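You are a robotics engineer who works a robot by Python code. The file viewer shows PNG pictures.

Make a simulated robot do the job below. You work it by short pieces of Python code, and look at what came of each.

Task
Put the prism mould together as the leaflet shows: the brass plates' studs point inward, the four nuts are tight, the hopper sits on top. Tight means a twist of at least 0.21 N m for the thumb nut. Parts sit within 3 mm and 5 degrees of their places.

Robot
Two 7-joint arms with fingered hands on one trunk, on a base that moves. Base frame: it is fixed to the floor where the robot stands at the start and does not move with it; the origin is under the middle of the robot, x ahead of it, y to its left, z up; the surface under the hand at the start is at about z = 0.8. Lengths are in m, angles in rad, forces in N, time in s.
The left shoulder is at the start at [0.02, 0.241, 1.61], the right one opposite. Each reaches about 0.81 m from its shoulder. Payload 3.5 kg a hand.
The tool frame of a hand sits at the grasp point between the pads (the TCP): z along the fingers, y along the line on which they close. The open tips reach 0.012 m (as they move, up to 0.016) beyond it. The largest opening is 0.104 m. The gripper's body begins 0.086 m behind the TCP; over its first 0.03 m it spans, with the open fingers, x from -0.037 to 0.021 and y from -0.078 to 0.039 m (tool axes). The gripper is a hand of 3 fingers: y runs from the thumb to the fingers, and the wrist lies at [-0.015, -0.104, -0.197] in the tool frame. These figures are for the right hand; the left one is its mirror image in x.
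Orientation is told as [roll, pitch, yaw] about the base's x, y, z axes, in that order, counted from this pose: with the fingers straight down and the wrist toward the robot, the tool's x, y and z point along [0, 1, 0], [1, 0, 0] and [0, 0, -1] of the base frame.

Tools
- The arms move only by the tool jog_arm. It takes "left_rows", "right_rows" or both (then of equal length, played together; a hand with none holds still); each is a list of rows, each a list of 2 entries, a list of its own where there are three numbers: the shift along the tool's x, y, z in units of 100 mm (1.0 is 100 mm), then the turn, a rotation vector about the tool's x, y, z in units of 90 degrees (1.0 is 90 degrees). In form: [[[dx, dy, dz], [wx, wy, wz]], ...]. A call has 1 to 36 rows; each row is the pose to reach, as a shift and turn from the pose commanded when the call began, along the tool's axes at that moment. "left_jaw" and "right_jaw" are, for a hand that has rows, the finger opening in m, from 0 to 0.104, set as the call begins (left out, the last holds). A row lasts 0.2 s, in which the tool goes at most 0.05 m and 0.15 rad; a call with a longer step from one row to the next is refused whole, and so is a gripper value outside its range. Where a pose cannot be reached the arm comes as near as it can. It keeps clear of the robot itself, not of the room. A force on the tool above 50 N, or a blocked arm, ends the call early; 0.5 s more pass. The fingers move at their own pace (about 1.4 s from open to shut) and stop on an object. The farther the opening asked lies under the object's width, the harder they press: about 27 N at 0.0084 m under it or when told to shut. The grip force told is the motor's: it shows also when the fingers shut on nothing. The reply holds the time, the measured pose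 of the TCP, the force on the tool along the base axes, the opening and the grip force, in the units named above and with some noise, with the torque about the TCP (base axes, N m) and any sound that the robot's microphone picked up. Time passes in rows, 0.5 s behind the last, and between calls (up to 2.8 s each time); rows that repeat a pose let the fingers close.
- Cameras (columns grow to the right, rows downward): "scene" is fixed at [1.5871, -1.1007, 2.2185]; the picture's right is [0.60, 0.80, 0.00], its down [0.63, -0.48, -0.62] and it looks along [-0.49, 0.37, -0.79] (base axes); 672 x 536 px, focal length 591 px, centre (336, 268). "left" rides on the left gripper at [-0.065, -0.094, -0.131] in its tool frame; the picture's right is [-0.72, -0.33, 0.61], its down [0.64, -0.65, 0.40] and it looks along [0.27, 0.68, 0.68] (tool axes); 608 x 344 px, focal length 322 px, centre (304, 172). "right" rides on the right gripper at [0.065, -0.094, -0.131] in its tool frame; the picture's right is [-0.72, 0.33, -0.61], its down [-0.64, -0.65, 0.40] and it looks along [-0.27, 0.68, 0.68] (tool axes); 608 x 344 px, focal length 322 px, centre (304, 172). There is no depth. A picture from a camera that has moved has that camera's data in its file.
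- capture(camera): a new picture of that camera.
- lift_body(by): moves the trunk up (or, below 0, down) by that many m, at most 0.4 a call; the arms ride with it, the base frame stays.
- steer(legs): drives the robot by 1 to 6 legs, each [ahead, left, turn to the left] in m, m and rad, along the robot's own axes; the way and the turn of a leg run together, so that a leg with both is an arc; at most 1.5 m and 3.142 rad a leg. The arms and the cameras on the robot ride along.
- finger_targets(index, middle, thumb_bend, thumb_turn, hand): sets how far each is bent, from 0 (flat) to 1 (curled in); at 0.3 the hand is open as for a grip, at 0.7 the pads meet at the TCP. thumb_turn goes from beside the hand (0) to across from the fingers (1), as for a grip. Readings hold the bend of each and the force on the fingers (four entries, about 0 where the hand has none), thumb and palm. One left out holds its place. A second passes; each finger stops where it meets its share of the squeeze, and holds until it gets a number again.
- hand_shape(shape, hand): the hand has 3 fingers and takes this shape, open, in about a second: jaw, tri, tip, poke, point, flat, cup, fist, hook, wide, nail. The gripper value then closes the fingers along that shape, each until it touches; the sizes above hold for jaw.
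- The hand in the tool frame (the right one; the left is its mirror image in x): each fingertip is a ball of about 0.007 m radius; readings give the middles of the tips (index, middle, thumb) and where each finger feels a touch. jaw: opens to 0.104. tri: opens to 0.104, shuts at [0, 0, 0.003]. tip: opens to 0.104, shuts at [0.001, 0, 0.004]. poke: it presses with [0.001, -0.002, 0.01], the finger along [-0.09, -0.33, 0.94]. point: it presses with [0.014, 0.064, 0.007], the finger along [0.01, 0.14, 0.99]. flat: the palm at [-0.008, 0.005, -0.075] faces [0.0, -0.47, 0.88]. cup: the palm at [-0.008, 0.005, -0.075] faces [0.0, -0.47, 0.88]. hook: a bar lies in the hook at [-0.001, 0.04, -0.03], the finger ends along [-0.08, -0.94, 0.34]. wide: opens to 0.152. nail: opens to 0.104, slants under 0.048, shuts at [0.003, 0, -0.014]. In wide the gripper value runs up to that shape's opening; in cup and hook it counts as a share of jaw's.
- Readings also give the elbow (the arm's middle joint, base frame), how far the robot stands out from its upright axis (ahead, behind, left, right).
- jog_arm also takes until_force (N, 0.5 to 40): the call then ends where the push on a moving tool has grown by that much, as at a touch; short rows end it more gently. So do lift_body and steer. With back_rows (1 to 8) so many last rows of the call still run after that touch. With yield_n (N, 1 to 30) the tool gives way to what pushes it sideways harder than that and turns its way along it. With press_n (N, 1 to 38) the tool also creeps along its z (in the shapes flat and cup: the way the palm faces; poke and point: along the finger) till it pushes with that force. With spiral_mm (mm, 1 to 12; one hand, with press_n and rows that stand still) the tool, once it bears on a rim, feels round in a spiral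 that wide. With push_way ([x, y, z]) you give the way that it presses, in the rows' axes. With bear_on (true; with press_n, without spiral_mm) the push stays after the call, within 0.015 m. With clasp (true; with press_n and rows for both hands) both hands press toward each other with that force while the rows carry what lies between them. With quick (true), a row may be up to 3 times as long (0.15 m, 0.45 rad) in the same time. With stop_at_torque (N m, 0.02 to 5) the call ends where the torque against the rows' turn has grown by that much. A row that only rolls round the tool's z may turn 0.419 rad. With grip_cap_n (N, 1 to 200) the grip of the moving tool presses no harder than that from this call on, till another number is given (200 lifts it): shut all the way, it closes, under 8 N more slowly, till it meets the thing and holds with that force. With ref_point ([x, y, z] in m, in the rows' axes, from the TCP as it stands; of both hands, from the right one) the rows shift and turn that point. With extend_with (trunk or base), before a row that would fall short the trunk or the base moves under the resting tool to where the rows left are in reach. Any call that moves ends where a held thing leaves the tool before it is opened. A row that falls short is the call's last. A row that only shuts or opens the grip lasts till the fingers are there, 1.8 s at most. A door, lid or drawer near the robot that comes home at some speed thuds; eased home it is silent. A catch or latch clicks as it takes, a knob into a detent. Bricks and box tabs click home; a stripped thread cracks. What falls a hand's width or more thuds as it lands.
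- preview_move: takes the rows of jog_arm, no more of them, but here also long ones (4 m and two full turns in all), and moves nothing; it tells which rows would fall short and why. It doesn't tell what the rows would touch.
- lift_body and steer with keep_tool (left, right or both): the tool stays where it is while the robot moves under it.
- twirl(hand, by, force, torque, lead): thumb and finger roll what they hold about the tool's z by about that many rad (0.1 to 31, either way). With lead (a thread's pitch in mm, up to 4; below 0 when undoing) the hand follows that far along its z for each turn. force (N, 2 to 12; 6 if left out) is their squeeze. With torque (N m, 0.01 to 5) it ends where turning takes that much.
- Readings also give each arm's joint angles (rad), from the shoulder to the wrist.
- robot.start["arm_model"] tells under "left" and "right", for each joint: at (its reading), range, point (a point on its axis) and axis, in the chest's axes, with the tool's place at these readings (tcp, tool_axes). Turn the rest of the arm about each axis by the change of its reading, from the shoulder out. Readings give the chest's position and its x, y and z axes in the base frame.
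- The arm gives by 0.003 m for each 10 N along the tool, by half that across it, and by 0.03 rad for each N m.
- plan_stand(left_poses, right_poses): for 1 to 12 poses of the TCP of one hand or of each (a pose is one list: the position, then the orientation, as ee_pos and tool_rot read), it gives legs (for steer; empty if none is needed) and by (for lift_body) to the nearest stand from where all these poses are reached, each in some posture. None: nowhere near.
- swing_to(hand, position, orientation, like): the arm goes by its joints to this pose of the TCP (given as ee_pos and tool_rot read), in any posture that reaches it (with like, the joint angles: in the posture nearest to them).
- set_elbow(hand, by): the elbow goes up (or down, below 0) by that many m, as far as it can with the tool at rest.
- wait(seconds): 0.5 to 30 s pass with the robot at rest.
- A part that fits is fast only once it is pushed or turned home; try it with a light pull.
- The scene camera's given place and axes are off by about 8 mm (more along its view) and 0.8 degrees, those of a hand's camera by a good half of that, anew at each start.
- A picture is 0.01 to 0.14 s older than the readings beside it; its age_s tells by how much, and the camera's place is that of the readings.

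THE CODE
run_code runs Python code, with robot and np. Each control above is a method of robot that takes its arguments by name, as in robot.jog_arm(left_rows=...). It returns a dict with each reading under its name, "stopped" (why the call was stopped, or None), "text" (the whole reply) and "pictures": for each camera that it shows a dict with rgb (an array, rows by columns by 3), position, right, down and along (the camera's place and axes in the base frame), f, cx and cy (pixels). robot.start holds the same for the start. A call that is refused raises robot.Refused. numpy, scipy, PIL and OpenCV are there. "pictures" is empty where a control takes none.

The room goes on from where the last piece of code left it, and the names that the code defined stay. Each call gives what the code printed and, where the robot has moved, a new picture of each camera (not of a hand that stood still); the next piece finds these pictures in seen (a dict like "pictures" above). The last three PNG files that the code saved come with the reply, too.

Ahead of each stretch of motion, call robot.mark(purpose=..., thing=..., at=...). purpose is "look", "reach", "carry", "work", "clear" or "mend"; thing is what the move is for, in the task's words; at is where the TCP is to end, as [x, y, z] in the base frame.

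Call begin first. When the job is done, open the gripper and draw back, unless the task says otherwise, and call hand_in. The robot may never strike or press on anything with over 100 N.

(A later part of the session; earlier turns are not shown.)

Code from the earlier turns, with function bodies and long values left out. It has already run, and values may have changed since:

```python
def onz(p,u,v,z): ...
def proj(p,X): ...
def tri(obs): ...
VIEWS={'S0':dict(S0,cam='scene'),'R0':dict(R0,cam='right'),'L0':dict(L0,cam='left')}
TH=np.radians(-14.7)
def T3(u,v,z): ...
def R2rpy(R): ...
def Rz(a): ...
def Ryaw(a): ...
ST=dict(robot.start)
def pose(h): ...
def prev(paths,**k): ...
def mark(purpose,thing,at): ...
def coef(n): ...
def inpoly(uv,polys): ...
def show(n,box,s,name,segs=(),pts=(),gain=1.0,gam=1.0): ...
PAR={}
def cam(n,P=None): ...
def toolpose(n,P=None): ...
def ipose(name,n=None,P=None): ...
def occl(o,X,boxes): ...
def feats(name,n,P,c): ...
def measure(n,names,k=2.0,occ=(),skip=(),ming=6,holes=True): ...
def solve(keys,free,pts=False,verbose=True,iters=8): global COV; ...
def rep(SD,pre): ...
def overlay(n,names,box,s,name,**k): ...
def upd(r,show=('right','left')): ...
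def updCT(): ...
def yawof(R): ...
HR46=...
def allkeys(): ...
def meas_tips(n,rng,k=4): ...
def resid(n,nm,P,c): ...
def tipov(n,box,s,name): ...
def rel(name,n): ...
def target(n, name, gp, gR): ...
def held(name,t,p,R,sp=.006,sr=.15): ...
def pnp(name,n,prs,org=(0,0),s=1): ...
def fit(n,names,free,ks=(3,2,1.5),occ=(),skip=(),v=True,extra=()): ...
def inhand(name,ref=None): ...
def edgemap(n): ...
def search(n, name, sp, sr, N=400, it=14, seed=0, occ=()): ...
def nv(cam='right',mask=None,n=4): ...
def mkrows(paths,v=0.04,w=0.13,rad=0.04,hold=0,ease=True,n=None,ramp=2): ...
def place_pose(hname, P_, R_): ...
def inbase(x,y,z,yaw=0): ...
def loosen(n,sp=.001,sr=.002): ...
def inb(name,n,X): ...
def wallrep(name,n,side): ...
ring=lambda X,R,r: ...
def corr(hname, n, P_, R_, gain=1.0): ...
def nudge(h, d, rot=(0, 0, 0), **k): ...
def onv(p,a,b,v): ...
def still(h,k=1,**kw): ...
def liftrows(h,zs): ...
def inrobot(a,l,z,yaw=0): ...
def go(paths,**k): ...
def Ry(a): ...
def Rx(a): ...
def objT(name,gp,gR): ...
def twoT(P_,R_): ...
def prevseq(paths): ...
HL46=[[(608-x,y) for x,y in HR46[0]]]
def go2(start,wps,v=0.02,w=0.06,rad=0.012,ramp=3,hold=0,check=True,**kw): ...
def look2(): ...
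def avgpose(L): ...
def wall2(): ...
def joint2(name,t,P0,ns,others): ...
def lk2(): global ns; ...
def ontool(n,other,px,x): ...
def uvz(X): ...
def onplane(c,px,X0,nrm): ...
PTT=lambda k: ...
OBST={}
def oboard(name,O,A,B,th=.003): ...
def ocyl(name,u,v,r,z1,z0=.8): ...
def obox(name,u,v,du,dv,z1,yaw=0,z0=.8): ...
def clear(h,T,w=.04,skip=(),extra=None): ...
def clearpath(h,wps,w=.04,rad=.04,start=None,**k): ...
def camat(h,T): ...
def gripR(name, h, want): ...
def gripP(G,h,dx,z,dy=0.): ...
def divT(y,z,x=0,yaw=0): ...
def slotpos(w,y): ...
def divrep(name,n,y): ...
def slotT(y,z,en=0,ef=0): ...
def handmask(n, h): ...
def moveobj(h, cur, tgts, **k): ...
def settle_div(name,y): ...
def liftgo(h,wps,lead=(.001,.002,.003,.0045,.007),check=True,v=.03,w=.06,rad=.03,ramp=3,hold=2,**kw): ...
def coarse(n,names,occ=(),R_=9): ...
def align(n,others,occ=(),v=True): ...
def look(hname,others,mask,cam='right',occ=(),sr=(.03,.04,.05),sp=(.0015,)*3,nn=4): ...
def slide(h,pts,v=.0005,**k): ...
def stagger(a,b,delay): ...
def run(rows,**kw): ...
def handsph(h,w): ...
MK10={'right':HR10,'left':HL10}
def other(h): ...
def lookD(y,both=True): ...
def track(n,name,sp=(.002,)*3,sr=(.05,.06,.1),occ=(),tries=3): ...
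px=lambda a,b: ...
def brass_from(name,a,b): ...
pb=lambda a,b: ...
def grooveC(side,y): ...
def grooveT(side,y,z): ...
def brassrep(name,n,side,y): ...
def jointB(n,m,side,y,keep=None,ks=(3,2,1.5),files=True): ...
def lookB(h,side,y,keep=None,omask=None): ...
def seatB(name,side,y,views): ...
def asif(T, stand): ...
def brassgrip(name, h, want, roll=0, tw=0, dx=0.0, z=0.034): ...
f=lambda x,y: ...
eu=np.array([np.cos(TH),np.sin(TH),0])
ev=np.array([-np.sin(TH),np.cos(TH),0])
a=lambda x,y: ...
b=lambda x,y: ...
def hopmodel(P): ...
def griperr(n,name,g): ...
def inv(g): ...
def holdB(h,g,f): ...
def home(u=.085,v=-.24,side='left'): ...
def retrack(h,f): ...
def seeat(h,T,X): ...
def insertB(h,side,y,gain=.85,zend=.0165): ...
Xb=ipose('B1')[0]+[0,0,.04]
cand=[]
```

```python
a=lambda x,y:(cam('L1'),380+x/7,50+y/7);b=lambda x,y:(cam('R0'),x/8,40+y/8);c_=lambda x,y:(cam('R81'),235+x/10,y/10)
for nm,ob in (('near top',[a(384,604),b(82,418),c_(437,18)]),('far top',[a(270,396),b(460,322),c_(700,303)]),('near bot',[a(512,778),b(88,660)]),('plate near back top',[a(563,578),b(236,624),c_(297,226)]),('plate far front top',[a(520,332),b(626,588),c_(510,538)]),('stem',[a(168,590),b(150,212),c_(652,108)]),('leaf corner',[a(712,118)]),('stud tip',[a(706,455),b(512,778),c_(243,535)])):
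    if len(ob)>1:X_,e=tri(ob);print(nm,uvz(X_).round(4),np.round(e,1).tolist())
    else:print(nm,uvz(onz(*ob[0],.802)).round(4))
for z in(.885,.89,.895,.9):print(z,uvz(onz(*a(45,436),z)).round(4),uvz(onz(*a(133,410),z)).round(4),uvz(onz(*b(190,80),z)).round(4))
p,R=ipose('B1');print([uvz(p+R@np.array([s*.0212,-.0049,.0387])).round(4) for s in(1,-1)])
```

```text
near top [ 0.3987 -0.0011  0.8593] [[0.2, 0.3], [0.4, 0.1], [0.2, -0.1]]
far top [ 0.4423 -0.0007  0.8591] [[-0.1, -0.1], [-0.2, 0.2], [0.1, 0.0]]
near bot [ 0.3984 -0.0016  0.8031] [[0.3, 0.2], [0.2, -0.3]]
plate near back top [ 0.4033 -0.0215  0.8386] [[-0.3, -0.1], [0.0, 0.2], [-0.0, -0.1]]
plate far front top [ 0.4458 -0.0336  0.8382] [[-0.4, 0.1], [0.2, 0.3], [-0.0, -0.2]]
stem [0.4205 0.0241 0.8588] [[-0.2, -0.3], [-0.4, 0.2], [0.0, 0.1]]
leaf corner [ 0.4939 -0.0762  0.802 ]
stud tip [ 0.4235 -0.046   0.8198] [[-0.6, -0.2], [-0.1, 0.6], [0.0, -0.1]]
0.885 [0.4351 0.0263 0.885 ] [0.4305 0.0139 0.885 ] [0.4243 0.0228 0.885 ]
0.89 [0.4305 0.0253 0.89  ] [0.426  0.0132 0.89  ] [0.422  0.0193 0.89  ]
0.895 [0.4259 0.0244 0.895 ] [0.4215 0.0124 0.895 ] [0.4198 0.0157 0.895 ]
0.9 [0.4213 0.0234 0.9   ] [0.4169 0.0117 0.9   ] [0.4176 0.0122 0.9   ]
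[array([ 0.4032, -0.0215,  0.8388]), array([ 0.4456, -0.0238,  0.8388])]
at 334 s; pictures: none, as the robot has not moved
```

```python
obox('block',.4205,.155,.044,.312,.8595);ocyl('silver',.421,.024,.0135,.901,.886);ocyl('silverstem',.421,.024,.006,.89)
pr,Rr=pose('right');RV4=(T3(.52,-.385,.925),Ryaw(TH+np.radians(35)))
print(seeat('right',RV4,grooveT(1,0,.05)[0]))
wr=[(pr+[0,0,.003],Rr),(pr+[0,0,.05],Rr),RV4];print(clearpath('right',wr,.024,rad=.02))
rr=mkrows({'right':wr},v=.025,w=.1,rad=.02,ramp=3);rr['right_rows']=liftrows('right',(.0005,.001))+rr['right_rows']
mark('clear','brass plate',RV4[0])
r=run(rr,right_jaw=.022)
mark('reach','brass plate by the white block',ipose('B1')[0]+[0,0,.08])
r=upd(robot.hand_shape(shape='tip',hand='left'),['left']);print(ST['left_fingertips'],ST['left_bend'])
m=nv('left',None,4);show(m,(0,0,608,344),2,'a.png',gam=.7)
```

```text
[275.  90. 306.]
[(0.0021, 'wall-1', 10), (0.0317, 'post-1-1', 11), (0.0851, 'post1-1', 3), (0.1324, 'wall1', 5)]
t=338.0 stopped=None
 right: pos [ 0.4027 -0.5058  0.9246] uv [ 0.5179 -0.3871] rpy° [-0.11  0.   19.88] F [-0.8, -0.2, 1.2] T [-0.01, -0.01, -0.01] w 0.0217 gf 0.0 ff [0.0, 0.0, 0.1, 0.0, 0.0, 0.0]
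 extra {"right joints allow a turn about the tool's z of": [2.269, -3.491]}
t=338.9 stopped=None
 left: pos [ 0.4732 -0.2732  0.9245] uv [ 0.527  -0.1442] rpy° [  0.29   0.23 -89.55] F [0.6, 0.1, -0.7] T [0.0, 0.03, -0.01] w 0.0993 gf 0.1 ff [0.0, 0.0, 0.0, 0.0, 0.0, 0.0]
[[0.0, 0.0576, 0.0025], [0.0092, -0.0033, -0.045], [-0.0006, -0.0578, 0.0015]] [0.3, 0.91, 0.33, 0.98]
at 339 s; pictures: scene, right, left, a.png
```

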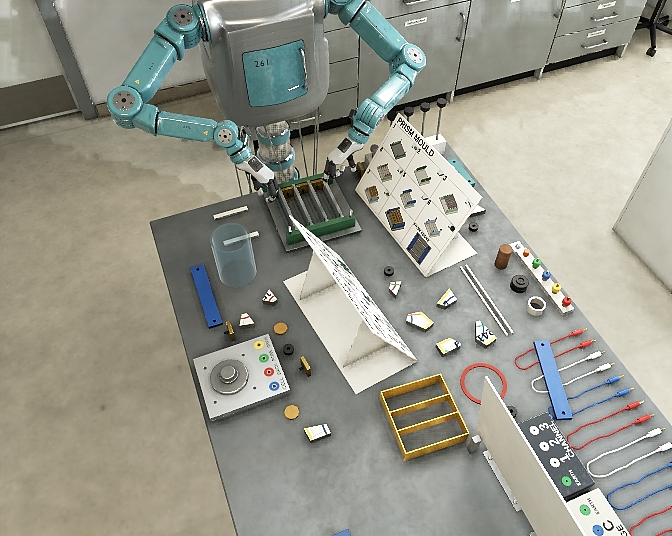

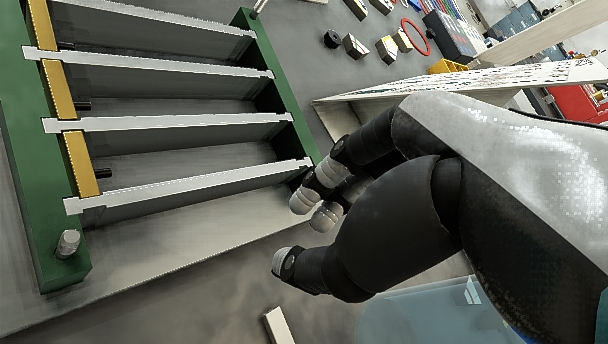

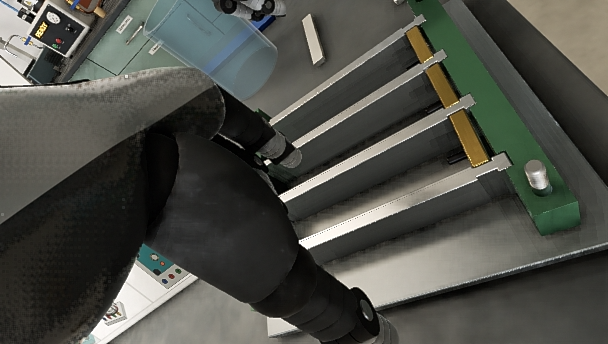

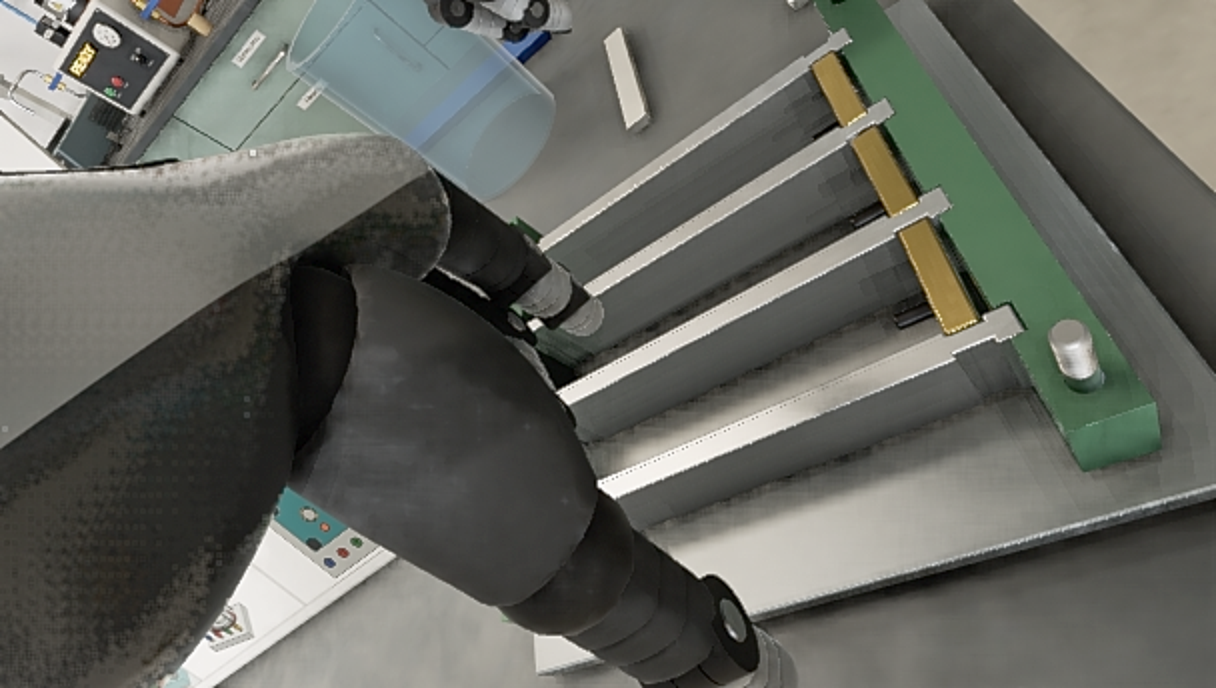

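```python
_handsph=handsph
SHAPE={'left':'tip','right':'jaw'}
def handsph(h,w):
    S=_handsph(h,w)
    if SHAPE[h]!='jaw':
        sg=1 if h=='right' else -1
        S[1]=(-.009*sg,-.003,-.045,.0075);S[3]=(-.011*sg,.012,-.033,.009);S[5]=(-.013*sg,.03,-.045,.011);S[7]=(-.015*sg,.03,-.06,.011);S[0,0]=0;S[2,0]=.002*sg;S[4,0]=.005*sg
    return S
GE=np.array([[0,-1,0],[-1,0,0],[0,0,-1.]])
print((ipose('B1')[1]@GE)[:,1]@eu)
Gt=GE@Rx(-6)@Ry(4);g1=(np.array([0,0,.031])-Gt@np.array([0,0,.003]),Gt)
T1=objT('B1',*g1);print(uvz(T1[0]),uvz(T1[0]+T1[1]@[0,0,-.1]),clear('left',T1,.056))
H1=(T1[0]+[0,0,.035]-ev*.004,T1[1])
wl=[(T3(.44,-.075,.945),Ryaw(TH+np.radians(-20))),(H1[0]+[0,0,.035]-ev*.008,T1[1]),H1]
print(clearpath('left',wl,.06,rad=.03));prev({'left':wl+[T1]},v=.025,w=.12,rad=.03)
```

```text
0.9986385203366844
[ 0.4238 -0.0277  0.8341] [ 0.413  -0.0342  0.9333] [(0.009, 'leaf1', 4), (0.0117, 'block', 3), (0.0191, 'silver', 14)]
[(0.0092, 'leaf1', 2), (0.0233, 'block', 10), (0.0265, 'silver', 3), (0.0716, 'silverstem', 10)]
15 rows: every row is in reach
left fingertips at the last pose, as now bent (base frame): [[0.457, -0.152, 0.837], [0.397, -0.126, 0.878], [0.347, -0.117, 0.825]]
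at 339 s; pictures: scene
```

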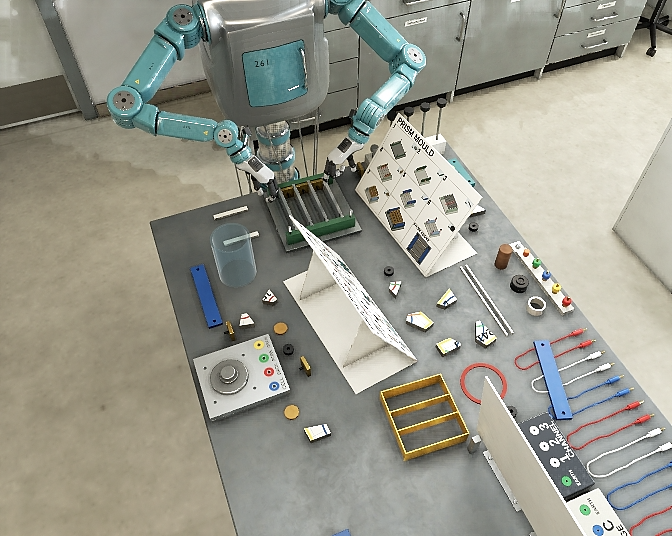

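```python
Gt=GE@Rx(-4)@Ry(4);g1=(np.array([0,0,.030])-Gt@np.array([0,0,.003]),Gt);T1=objT('B1',*g1)
H1=(T1[0]+[0,0,.035]-ev*.004-eu*.003,T1[1])
wl=[(T3(.435,-.075,.945),Ryaw(TH+np.radians(-20))),(H1[0]+[0,0,.035]-ev*.008-eu*.004,T1[1]),H1]
r=go({'left':wl},v=.025,w=.12,rad=.03,ramp=3,hold=2,left_jaw=.056);print(ST['left_fingertips'])
nL=nv('left',HL46,4)
overlay(nL,['B1'],(230,110,460,344),4,'a.png',gam=.75)
```

```text
t=342.4 stopped=None
 left: pos [ 0.3994 -0.1367  0.8668] uv [ 0.421  -0.0309] rpy° [  4.07  -3.72 -17.88] F [0.0, -0.6, -0.5] T [0.03, 0.01, 0.0] w 0.0565 gf 0.2 ff [0.0, 0.1, 0.0, 0.1, 0.0, 0.0]
 extra {'left_mean force': [0.25, -0.05, -0.5], 'right_mean force': [0.1, 0.23, 0.1], "left joints allow a turn about the tool's z of": [5.061, -1.396]}
[[-0.0005, 0.0351, 0.0042], [0.0099, -0.0037, -0.0474], [-0.0005, -0.0357, 0.003]]
at 342 s; pictures: scene, left, a.png
```

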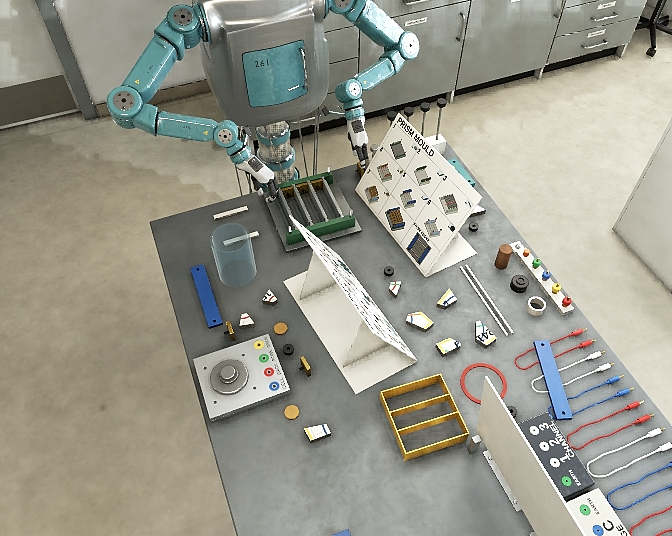

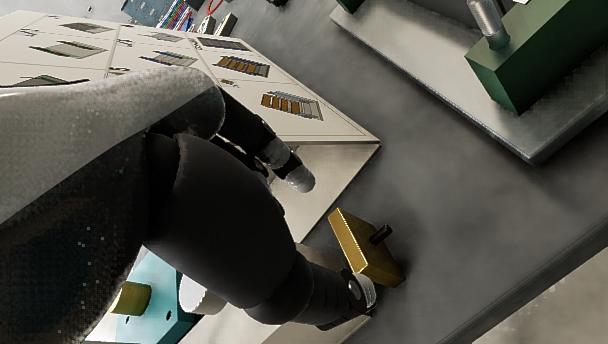

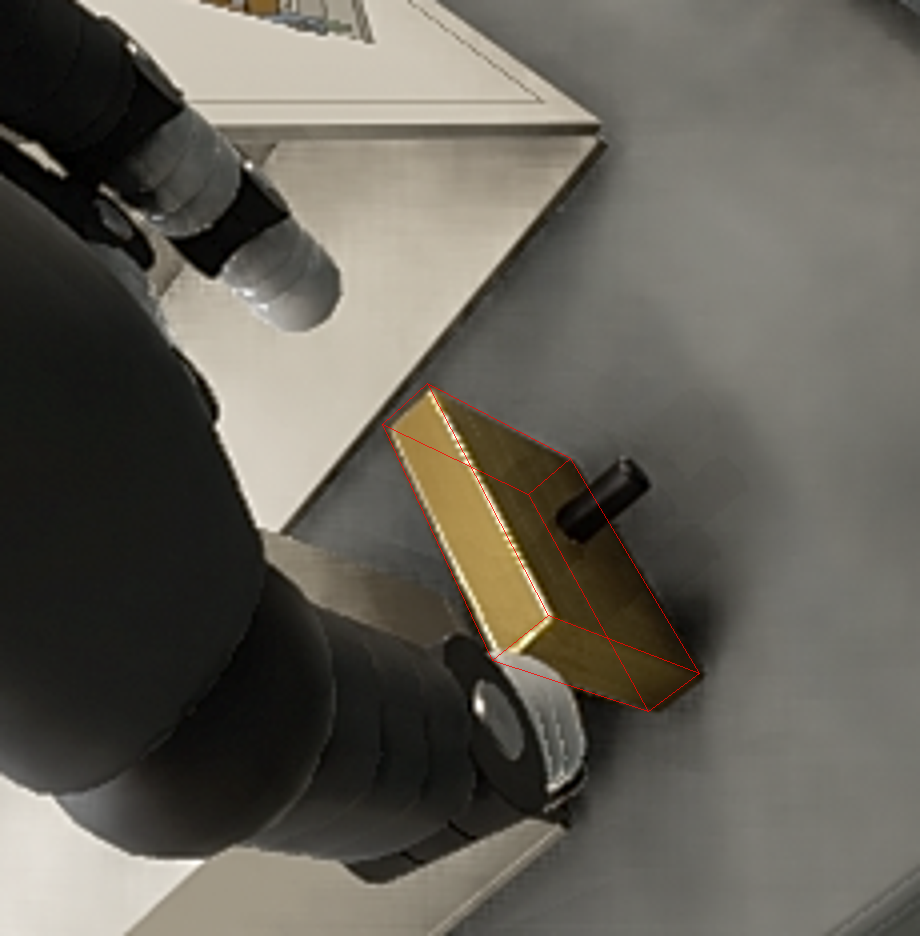

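```python
HT56=[[(0,80),(215,60),(232,92),(300,150),(320,185),(305,197),(282,192),(298,245),(345,265),(372,272),(380,300),(365,322),(320,335),(250,330),(140,250),(80,344),(0,344)]]
VIEWS[nL]['mask']=HT56;VIEWS[nL].pop('gx',None)
fit(nL,['B1'],['o.B1.']);TL=target(nL,'B1',*g1)
mark('reach','brass plate by the white block',TL[0])
r=go({'left':[(TL[0]+[0,0,.018]-eu*.001,TL[1]),TL]},v=.009,rad=.008,hold=2)
nL=nv('left',HT56,4);fit(nL,['B1'],['o.B1.'],ks=(4,3,2,1.5));TL=griperr(nL,'B1',g1)
overlay(nL,['B1'],(260,140,420,330),5,'a.png',gam=.75)
```

```text
L146:B1 n12 med0.49 out0
t=344.1 stopped=None
 left: pos [ 0.4045 -0.1361  0.8355] uv [ 0.4258 -0.029 ] rpy° [  4.01  -4.18 -17.02] F [-0.3, 0.1, 0.0] T [0.02, 0.0, 0.02] w 0.0565 gf 0.0 ff [0.0, 0.0, 0.0, 0.0, 0.0, 0.0]
 extra {'left_mean force': [-0.17, -0.26, -0.22], 'right_mean force': [0.34, -0.11, 0.42], "left joints allow a turn about the tool's z of": [5.061, -1.571]}
L147:B1 n13 med0.89 out1
B1 to go in tool mm [ 1.04 -1.05  1.97] [0.06 0.1  0.95]
at 344 s; pictures: scene, left, a.png
```

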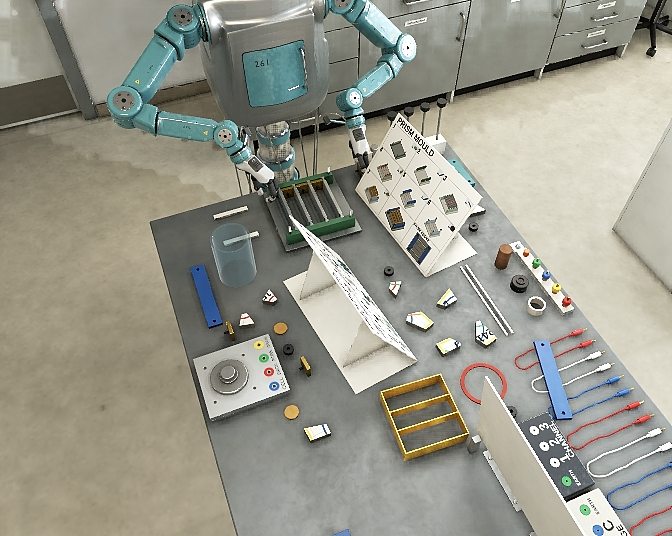

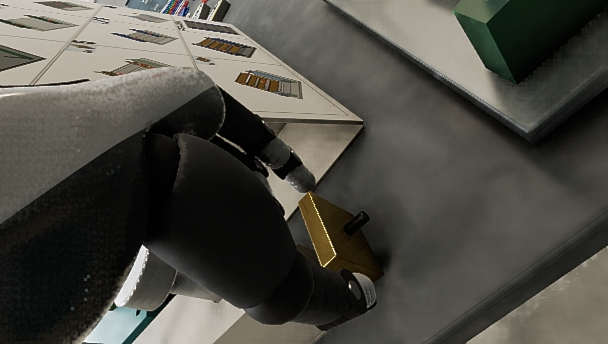

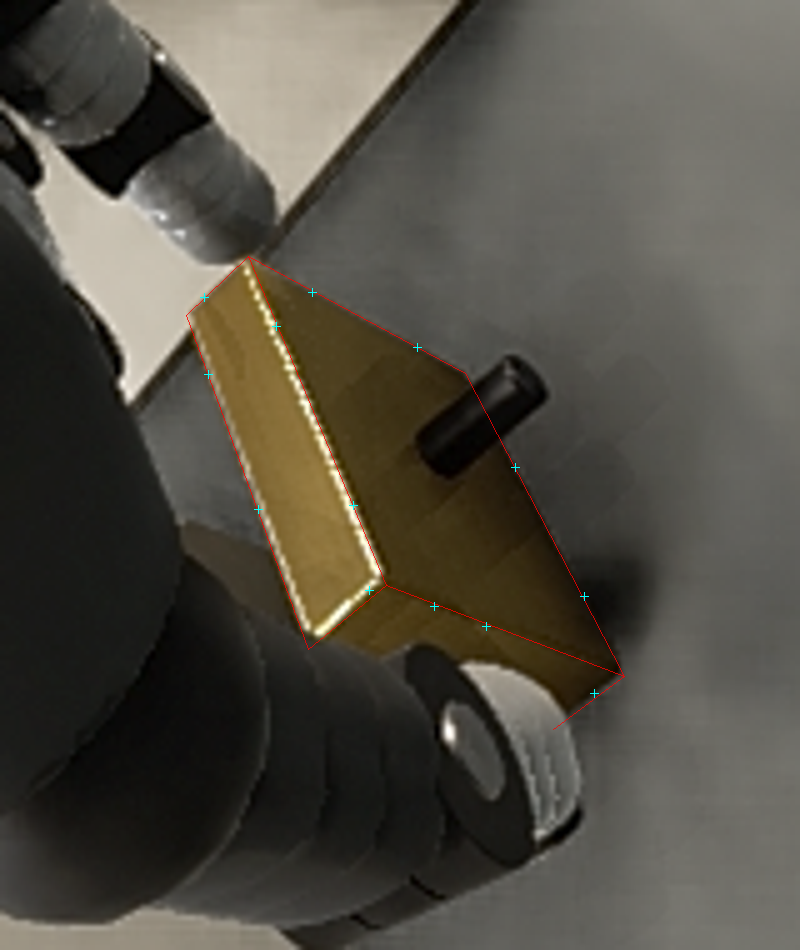

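```python
r=go({'left':[(TL[0]+ev*.0003,TL[1])]},v=.002,w=.02,ramp=1,check=False)
r=still('left',2,left_jaw=0,grip_cap_n=9);print(ST['left_fingertips'],ST.get('left_touch'))
nL=nv('left',HT56,4);held('hBl','brass',*inv(g1),sp=.002,sr=.06);track(nL,'hBl',(.001,)*3,(.03,.04,.04),tries=2)
overlay(nL,['hBl'],(260,140,420,330),5,'a.png',gam=.75)
```

```text
t=344.9 stopped=None
 left: pos [ 0.4024 -0.1355  0.8327] uv [ 0.4236 -0.029 ] rpy° [  3.9   -4.07 -17.48] F [0.3, 0.1, -1.3] T [0.01, 0.0, 0.03] w 0.0565 gf 0.1 ff [0.1, 0.1, 0.1, 0.1, 0.1, 0.0]
 extra {"left joints allow a turn about the tool's z of": [5.061, -1.571]}
t=346.7 stopped=None
 left: pos [ 0.4025 -0.1353  0.8327] uv [ 0.4237 -0.0287] rpy° [  3.9   -4.24 -17.48] F [0.6, 0.7, -0.2] T [0.02, 0.03, 0.01] w 0.0369 gf 9.2 ff [8.9, 0.0, 0.1, 0.0, 8.9, 0.1]
 extra {'left_mean force': [0.31, -0.04, 0.07], 'left_touch': [[0.0009, 0.0204, 0.0039], None, [-0.0002, -0.0224, 0.0032]], 'right_mean force': [0.11, 0.36, 0.12], "left joints allow a turn about the tool's z of": [5.061, -1.571]}
[[0.0006, 0.0251, 0.004], [0.0087, -0.0034, -0.0544], [0.0001, -0.0283, 0.0029]] [[0.0009, 0.0204, 0.0039], None, [-0.0002, -0.0224, 0.0032]]
L148 score 0.028 n12 good 12 med 0.13 hBl in tool mm [-1.08 -2.18 33.49] rot° about tool axes [ 0.45  0.25 -0.22]
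at 347 s; pictures: scene, left, a.png
```

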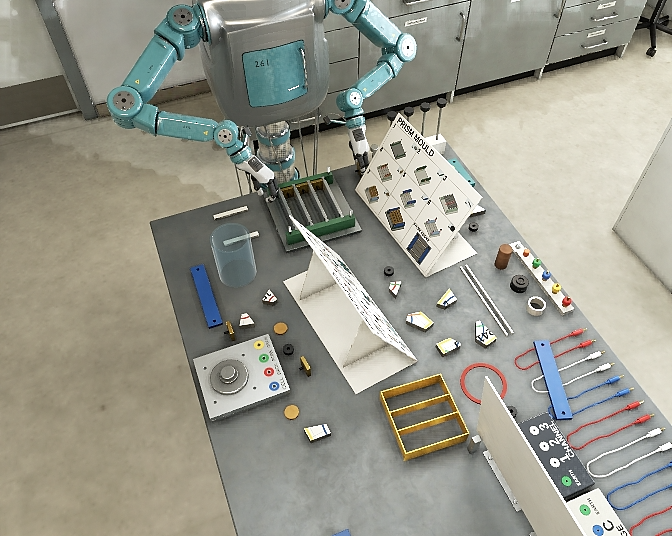

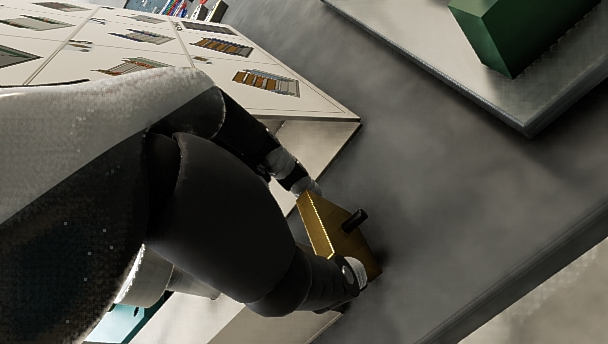

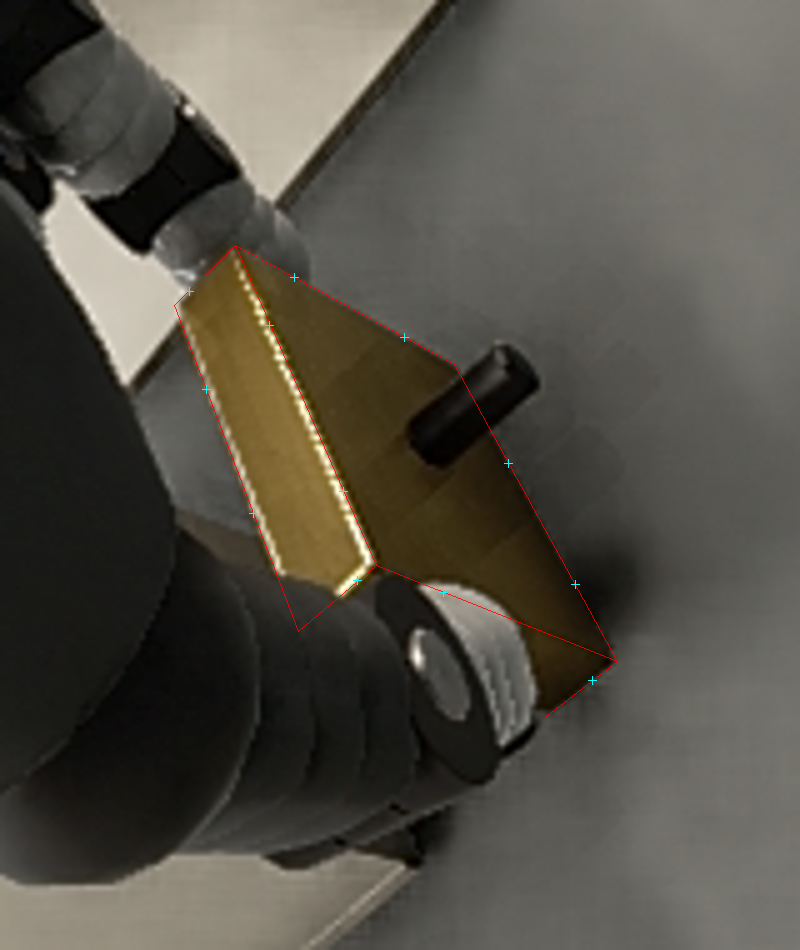

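```python
HT42=[[(0,80),(215,60),(232,92),(290,140),(300,165),(316,180),(306,190),(294,201),(302,250),(332,258),(352,252),(368,270),(368,290),(350,312),(250,325),(140,250),(80,344),(0,344)]]
MK10['left_jaw']=MK10['left'];MK10['left']=HT42
Tb=place_pose('hBl',*grooveT(1,0,.047));print(uvz(Tb[0]),np.degrees(R2rpy(Tb[1]))-[0,0,np.degrees(TH)])
pl,Rl=pose('left')
wl=[(pl+[0,0,.05]-ev*.006-eu*.003,Rl),(T3(.43,-.085,.945),Rz(np.radians(-12))@Rl),(T3(.56,-.22,.94),Tb[1]),(Tb[0]+[0,0,.03],Tb[1]),Tb]
BE=np.array([[0,-.012,.024,.01],[0,.012,.024,.01],[-.015,0,.015,.008]])
print(clearpath('left',wl,.042,rad=.03,extra=BE))
mark('carry','brass plate',Tb[0])
r=liftgo('left',wl,lead=(.001,.003,.007),v=.025,w=.1,rad=.03)
q=nv('left',HT42,4);track(q,'hBl',(.001,)*3,(.03,.06,.04),tries=2)
n,m=lookB('left',1,0)
```

```text
[ 0.6174 -0.252   0.894 ] [  3.7687  -4.431  -92.0307]
[(0.0082, 'wall1', 20), (0.0119, 'block', 3), (0.0136, 'leaf1', 4), (0.0189, 'silver', 14)]
30 rows
t=353.0 stopped=None
 left: pos [ 0.5335 -0.4004  0.8918] uv [ 0.6176 -0.2519] rpy° [   3.44   -4.47 -106.91] F [-0.1, -0.3, -1.5] T [-0.02, -0.01, 0.05] w 0.0367 gf 8.7 ff [8.7, 0.0, 0.0, 0.0, 8.7, 0.1]
 extra {'left_mean force': [0.23, -0.03, -1.81], 'left_touch': [[-0.0003, 0.02, 0.0038], None, [0.0, -0.0234, 0.0027]], 'right_mean force': [0.26, -0.09, 0.02], "left joints allow a turn about the tool's z of": [0.175, -2.793]}
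L149 score 0.029 n11 good 9 med 0.89 hBl in tool mm [-1.15 -2.47 33.78] rot° about tool axes [ 1.76 -1.37  0.19]
[('L150', 11, 1.09), ('R151', 10, 0.31)] sd mm [0.21, 0.13, 0.18]
 right end: x -0.47 z 45.22 | left end: x -0.02 z 45.90 | y 1.56 (room 1.78) | lean x 1.6 y -0.9 stud -1
in tool [-1.  -2.1 34.2] [  8.4   0.1 -89.6]
at 353 s; pictures: scene, left, a.png, b.png
```

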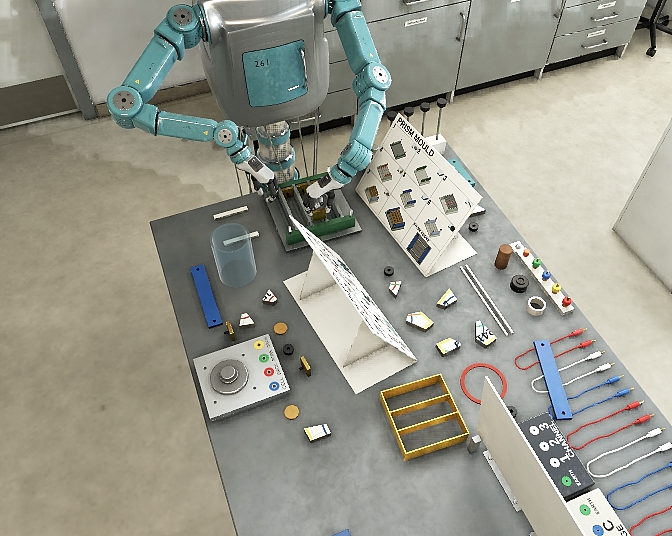

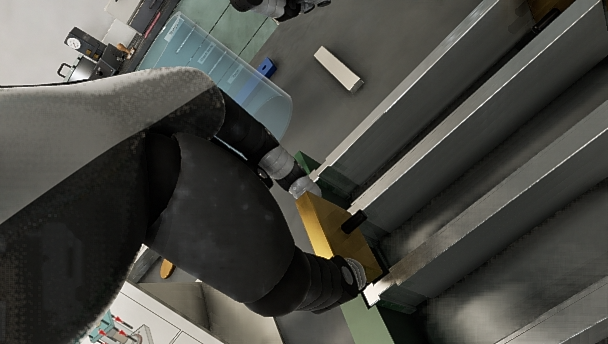

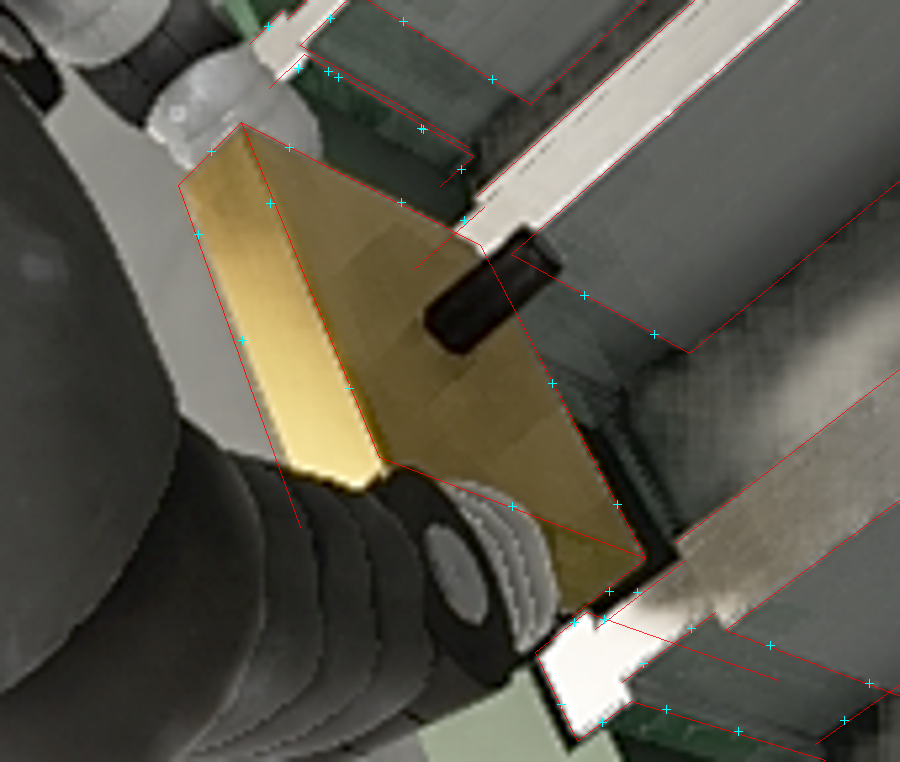

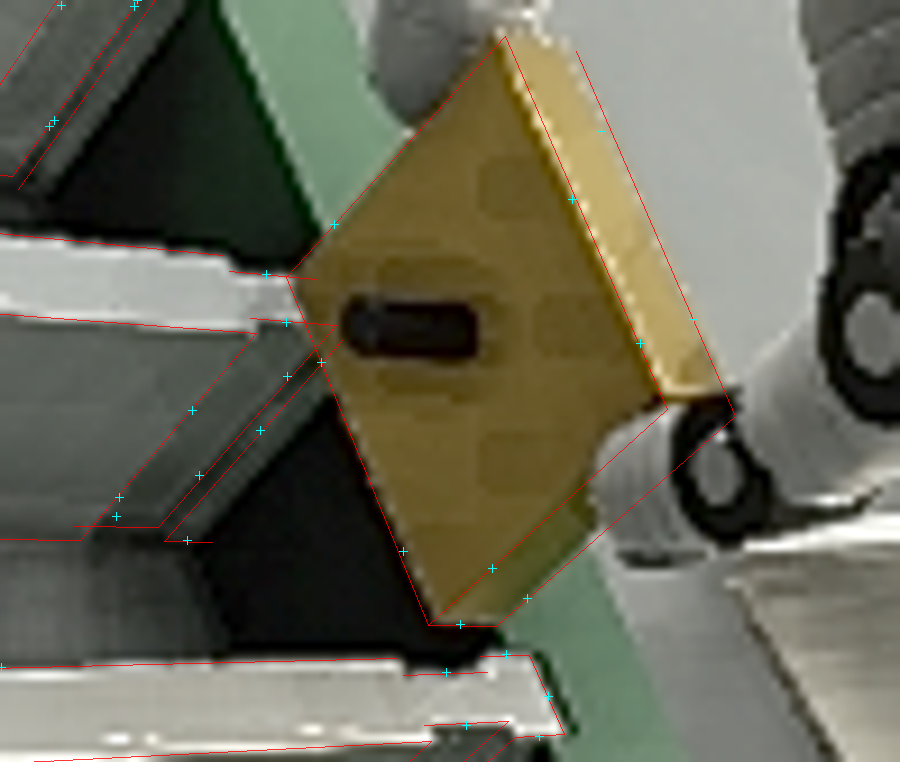

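```python
def errB(side,y):
    a,b=grooveC(side,y);E=sorted([inb('JB',None,[s*PAR['d.Lk']/2,0,0]) for s in(1,-1)],key=lambda X:X[1])
    return max(abs(E[0][0]-a[0]),abs(E[1][0]-b[0]))*1000,abs(E[0][1]+E[1][1]-a[1]-b[1])*500,min(E[0][2],E[1][2])*1000
r=moveobj('left',ipose('JB'),[grooveT(1,0,.044),grooveT(1,0,.0415)],v=.0015,w=.015,rad=.001,ramp=1,hold=1,check=False)
n,m=lookB('left',1,0);e=errB(1,0)
if e[0]<1.5 and e[1]<1.2:
    r=insertB('left',1,0);n,m=lookB('left',1,0)
```

```text
t=354.3 stopped=None
 left: pos [ 0.5314 -0.4009  0.8891] uv [ 0.6157 -0.2529] rpy° [   5.1    -4.98 -106.51] F [-0.6, 0.8, -1.8] T [0.02, -0.02, -0.02] w 0.0367 gf 9.4 ff [8.7, 0.1, 0.0, 0.0, 8.7, 0.1]
 extra {'left_touch': [[0.0005, 0.0194, 0.0045], None, [0.0, -0.0233, 0.0026]], "left joints allow a turn about the tool's z of": [0.349, -2.618]}
[('L152', 11, 0.66), ('R153', 10, 1.03)] sd mm [0.24, 0.14, 0.2]
 right end: x 0.38 z 41.15 | left end: x 0.45 z 40.93 | y -0.75 (room 1.78) | lean x 0.4 y 0.3 stud -1
in tool [-0.9 -1.3 34.7] [  8.1  -0.7 -89.6]
t=357.2 stopped=stopped in row 11 (left hand): the force on the tool changed by as much as was asked; the commanded pose now lies on the row's line, as far along as the tool got
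 left: pos [ 0.5316 -0.4002  0.8655] uv [ 0.6158 -0.2522] rpy° [   5.56   -4.53 -106.51] F [-0.7, 0.1, -0.2] T [0.06, -0.01, 0.0] w 0.0366 gf 9.6 ff [8.9, 0.1, 0.1, 0.0, 10.6, 0.0]
 extra {'left_touch': [[-0.0004, 0.0201, 0.0041], None, [-0.0006, -0.0229, 0.0052]], "left joints allow a turn about the tool's z of": [0.175, -2.269], 'stopped in row 11 (left hand)': "the force on the tool changed by as much as was asked; the commanded pose now lies on the row's line, as far along as the tool got"}
[('L154', 11, 0.59), ('R155', 9, 0.7)] sd mm [0.29, 0.16, 0.25]
 right end: x 0.30 z 19.02 | left end: x 0.71 z 18.47 | y -0.49 (room 1.78) | lean x -1.2 y 0.8 stud -1
in tool [-0.3 -1.1 34.6] [  6.4  -0.6 -89.1]
at 357 s; pictures: scene, left, a.png, b.png
```

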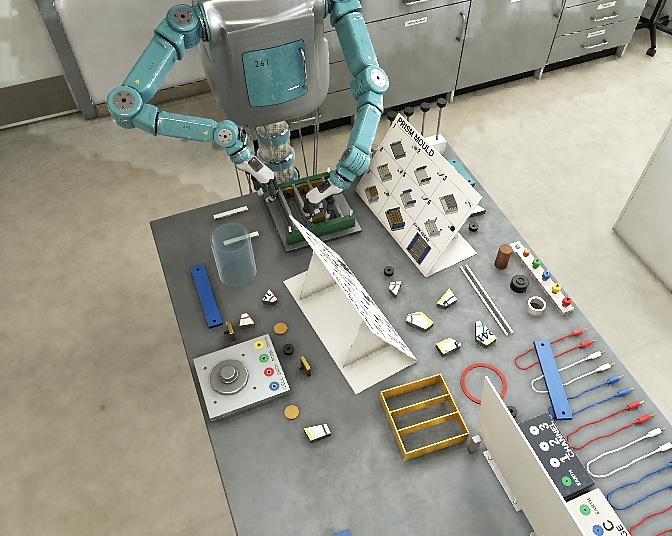

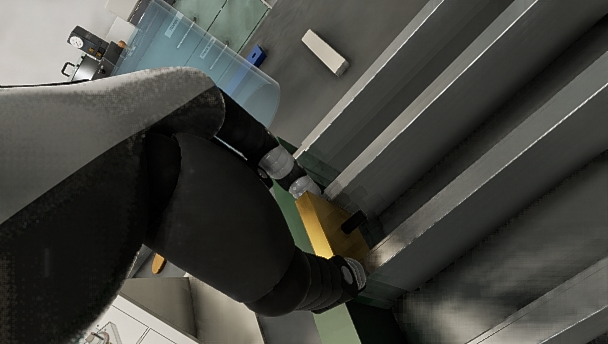

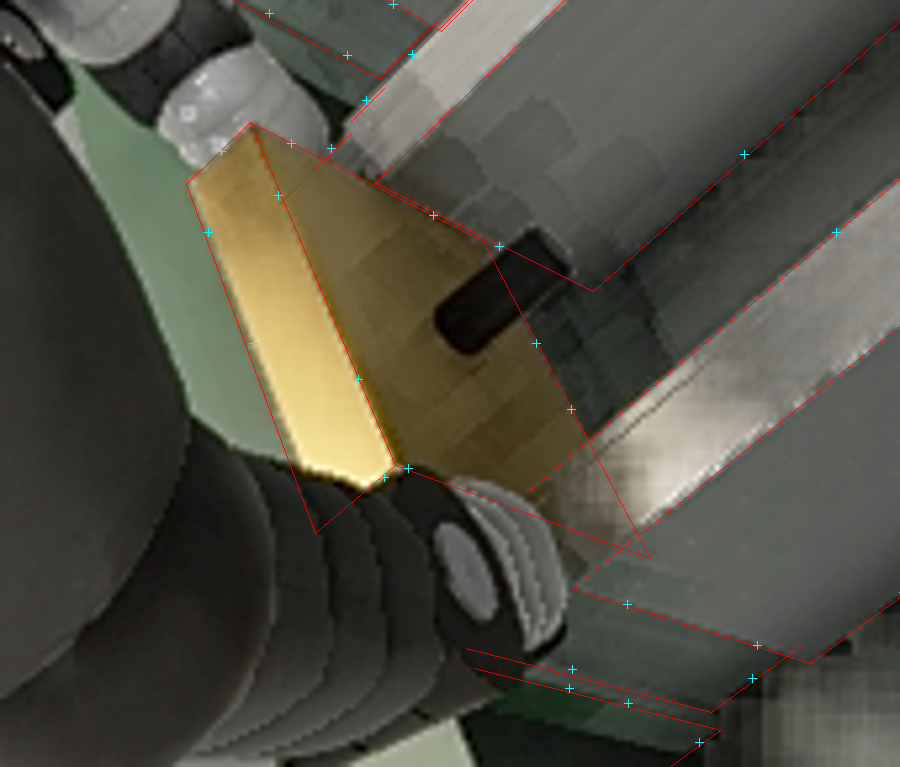

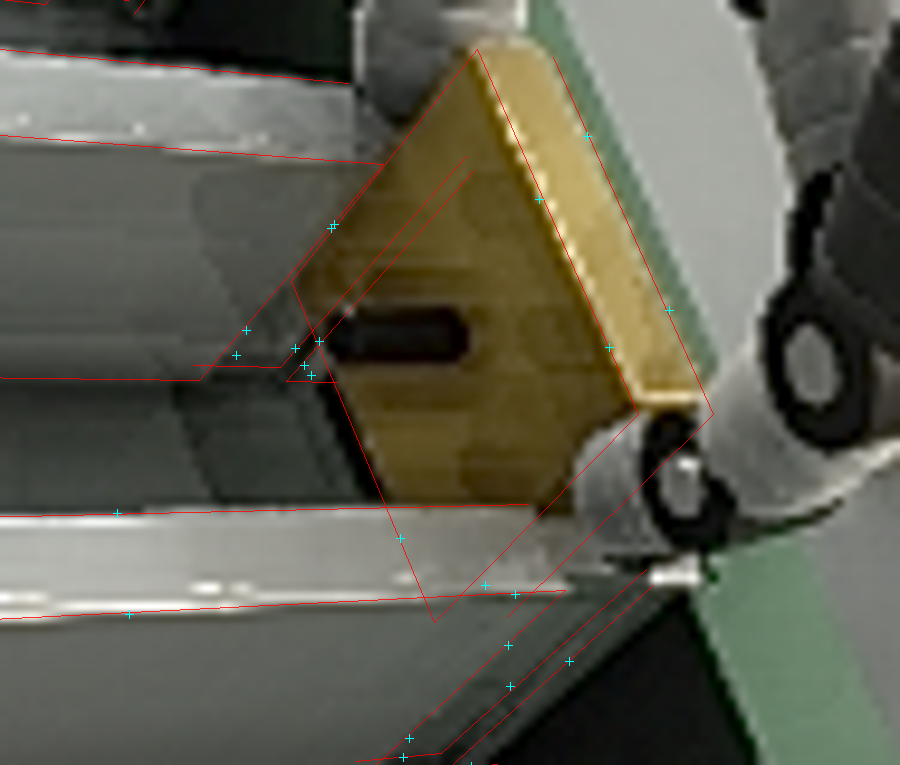

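```python
for nm in('B4','B5'):print(nm,uvz(ipose(nm)[0]),np.degrees(yawof(ipose(nm)[1])-TH))
overlay('S0',['B4','B5'],(180,250,400,440),5,'a.png')
for q in('R22','R23','L24'):print(q,uvz(cam(q)['position']).round(2),[proj(cam(q),ipose(nm)[0]).round() for nm in('B4','B5')])
overlay('L24',[],(0,0,608,344),2,'b.png');overlay('R130',[],(100,0,400,200),4,'c.png')
```

```text
B4 [ 1.0635 -0.4581  0.8001] 186.25773114453423
B5 [ 0.8847 -0.6123  0.8001] 184.56991328743712
R22 [ 0.43 -0.4   1.15] [array([318.,  63.]), array([348., 163.])]
R23 [ 1.27 -0.62  1.16] [array([-24.,  74.]), array([-736.,  -69.])]
L24 [ 0.89 -0.61  1.27] [array([627., 151.]), array([600., 364.])]
at 357 s; pictures: a.png, b.png, c.png
```

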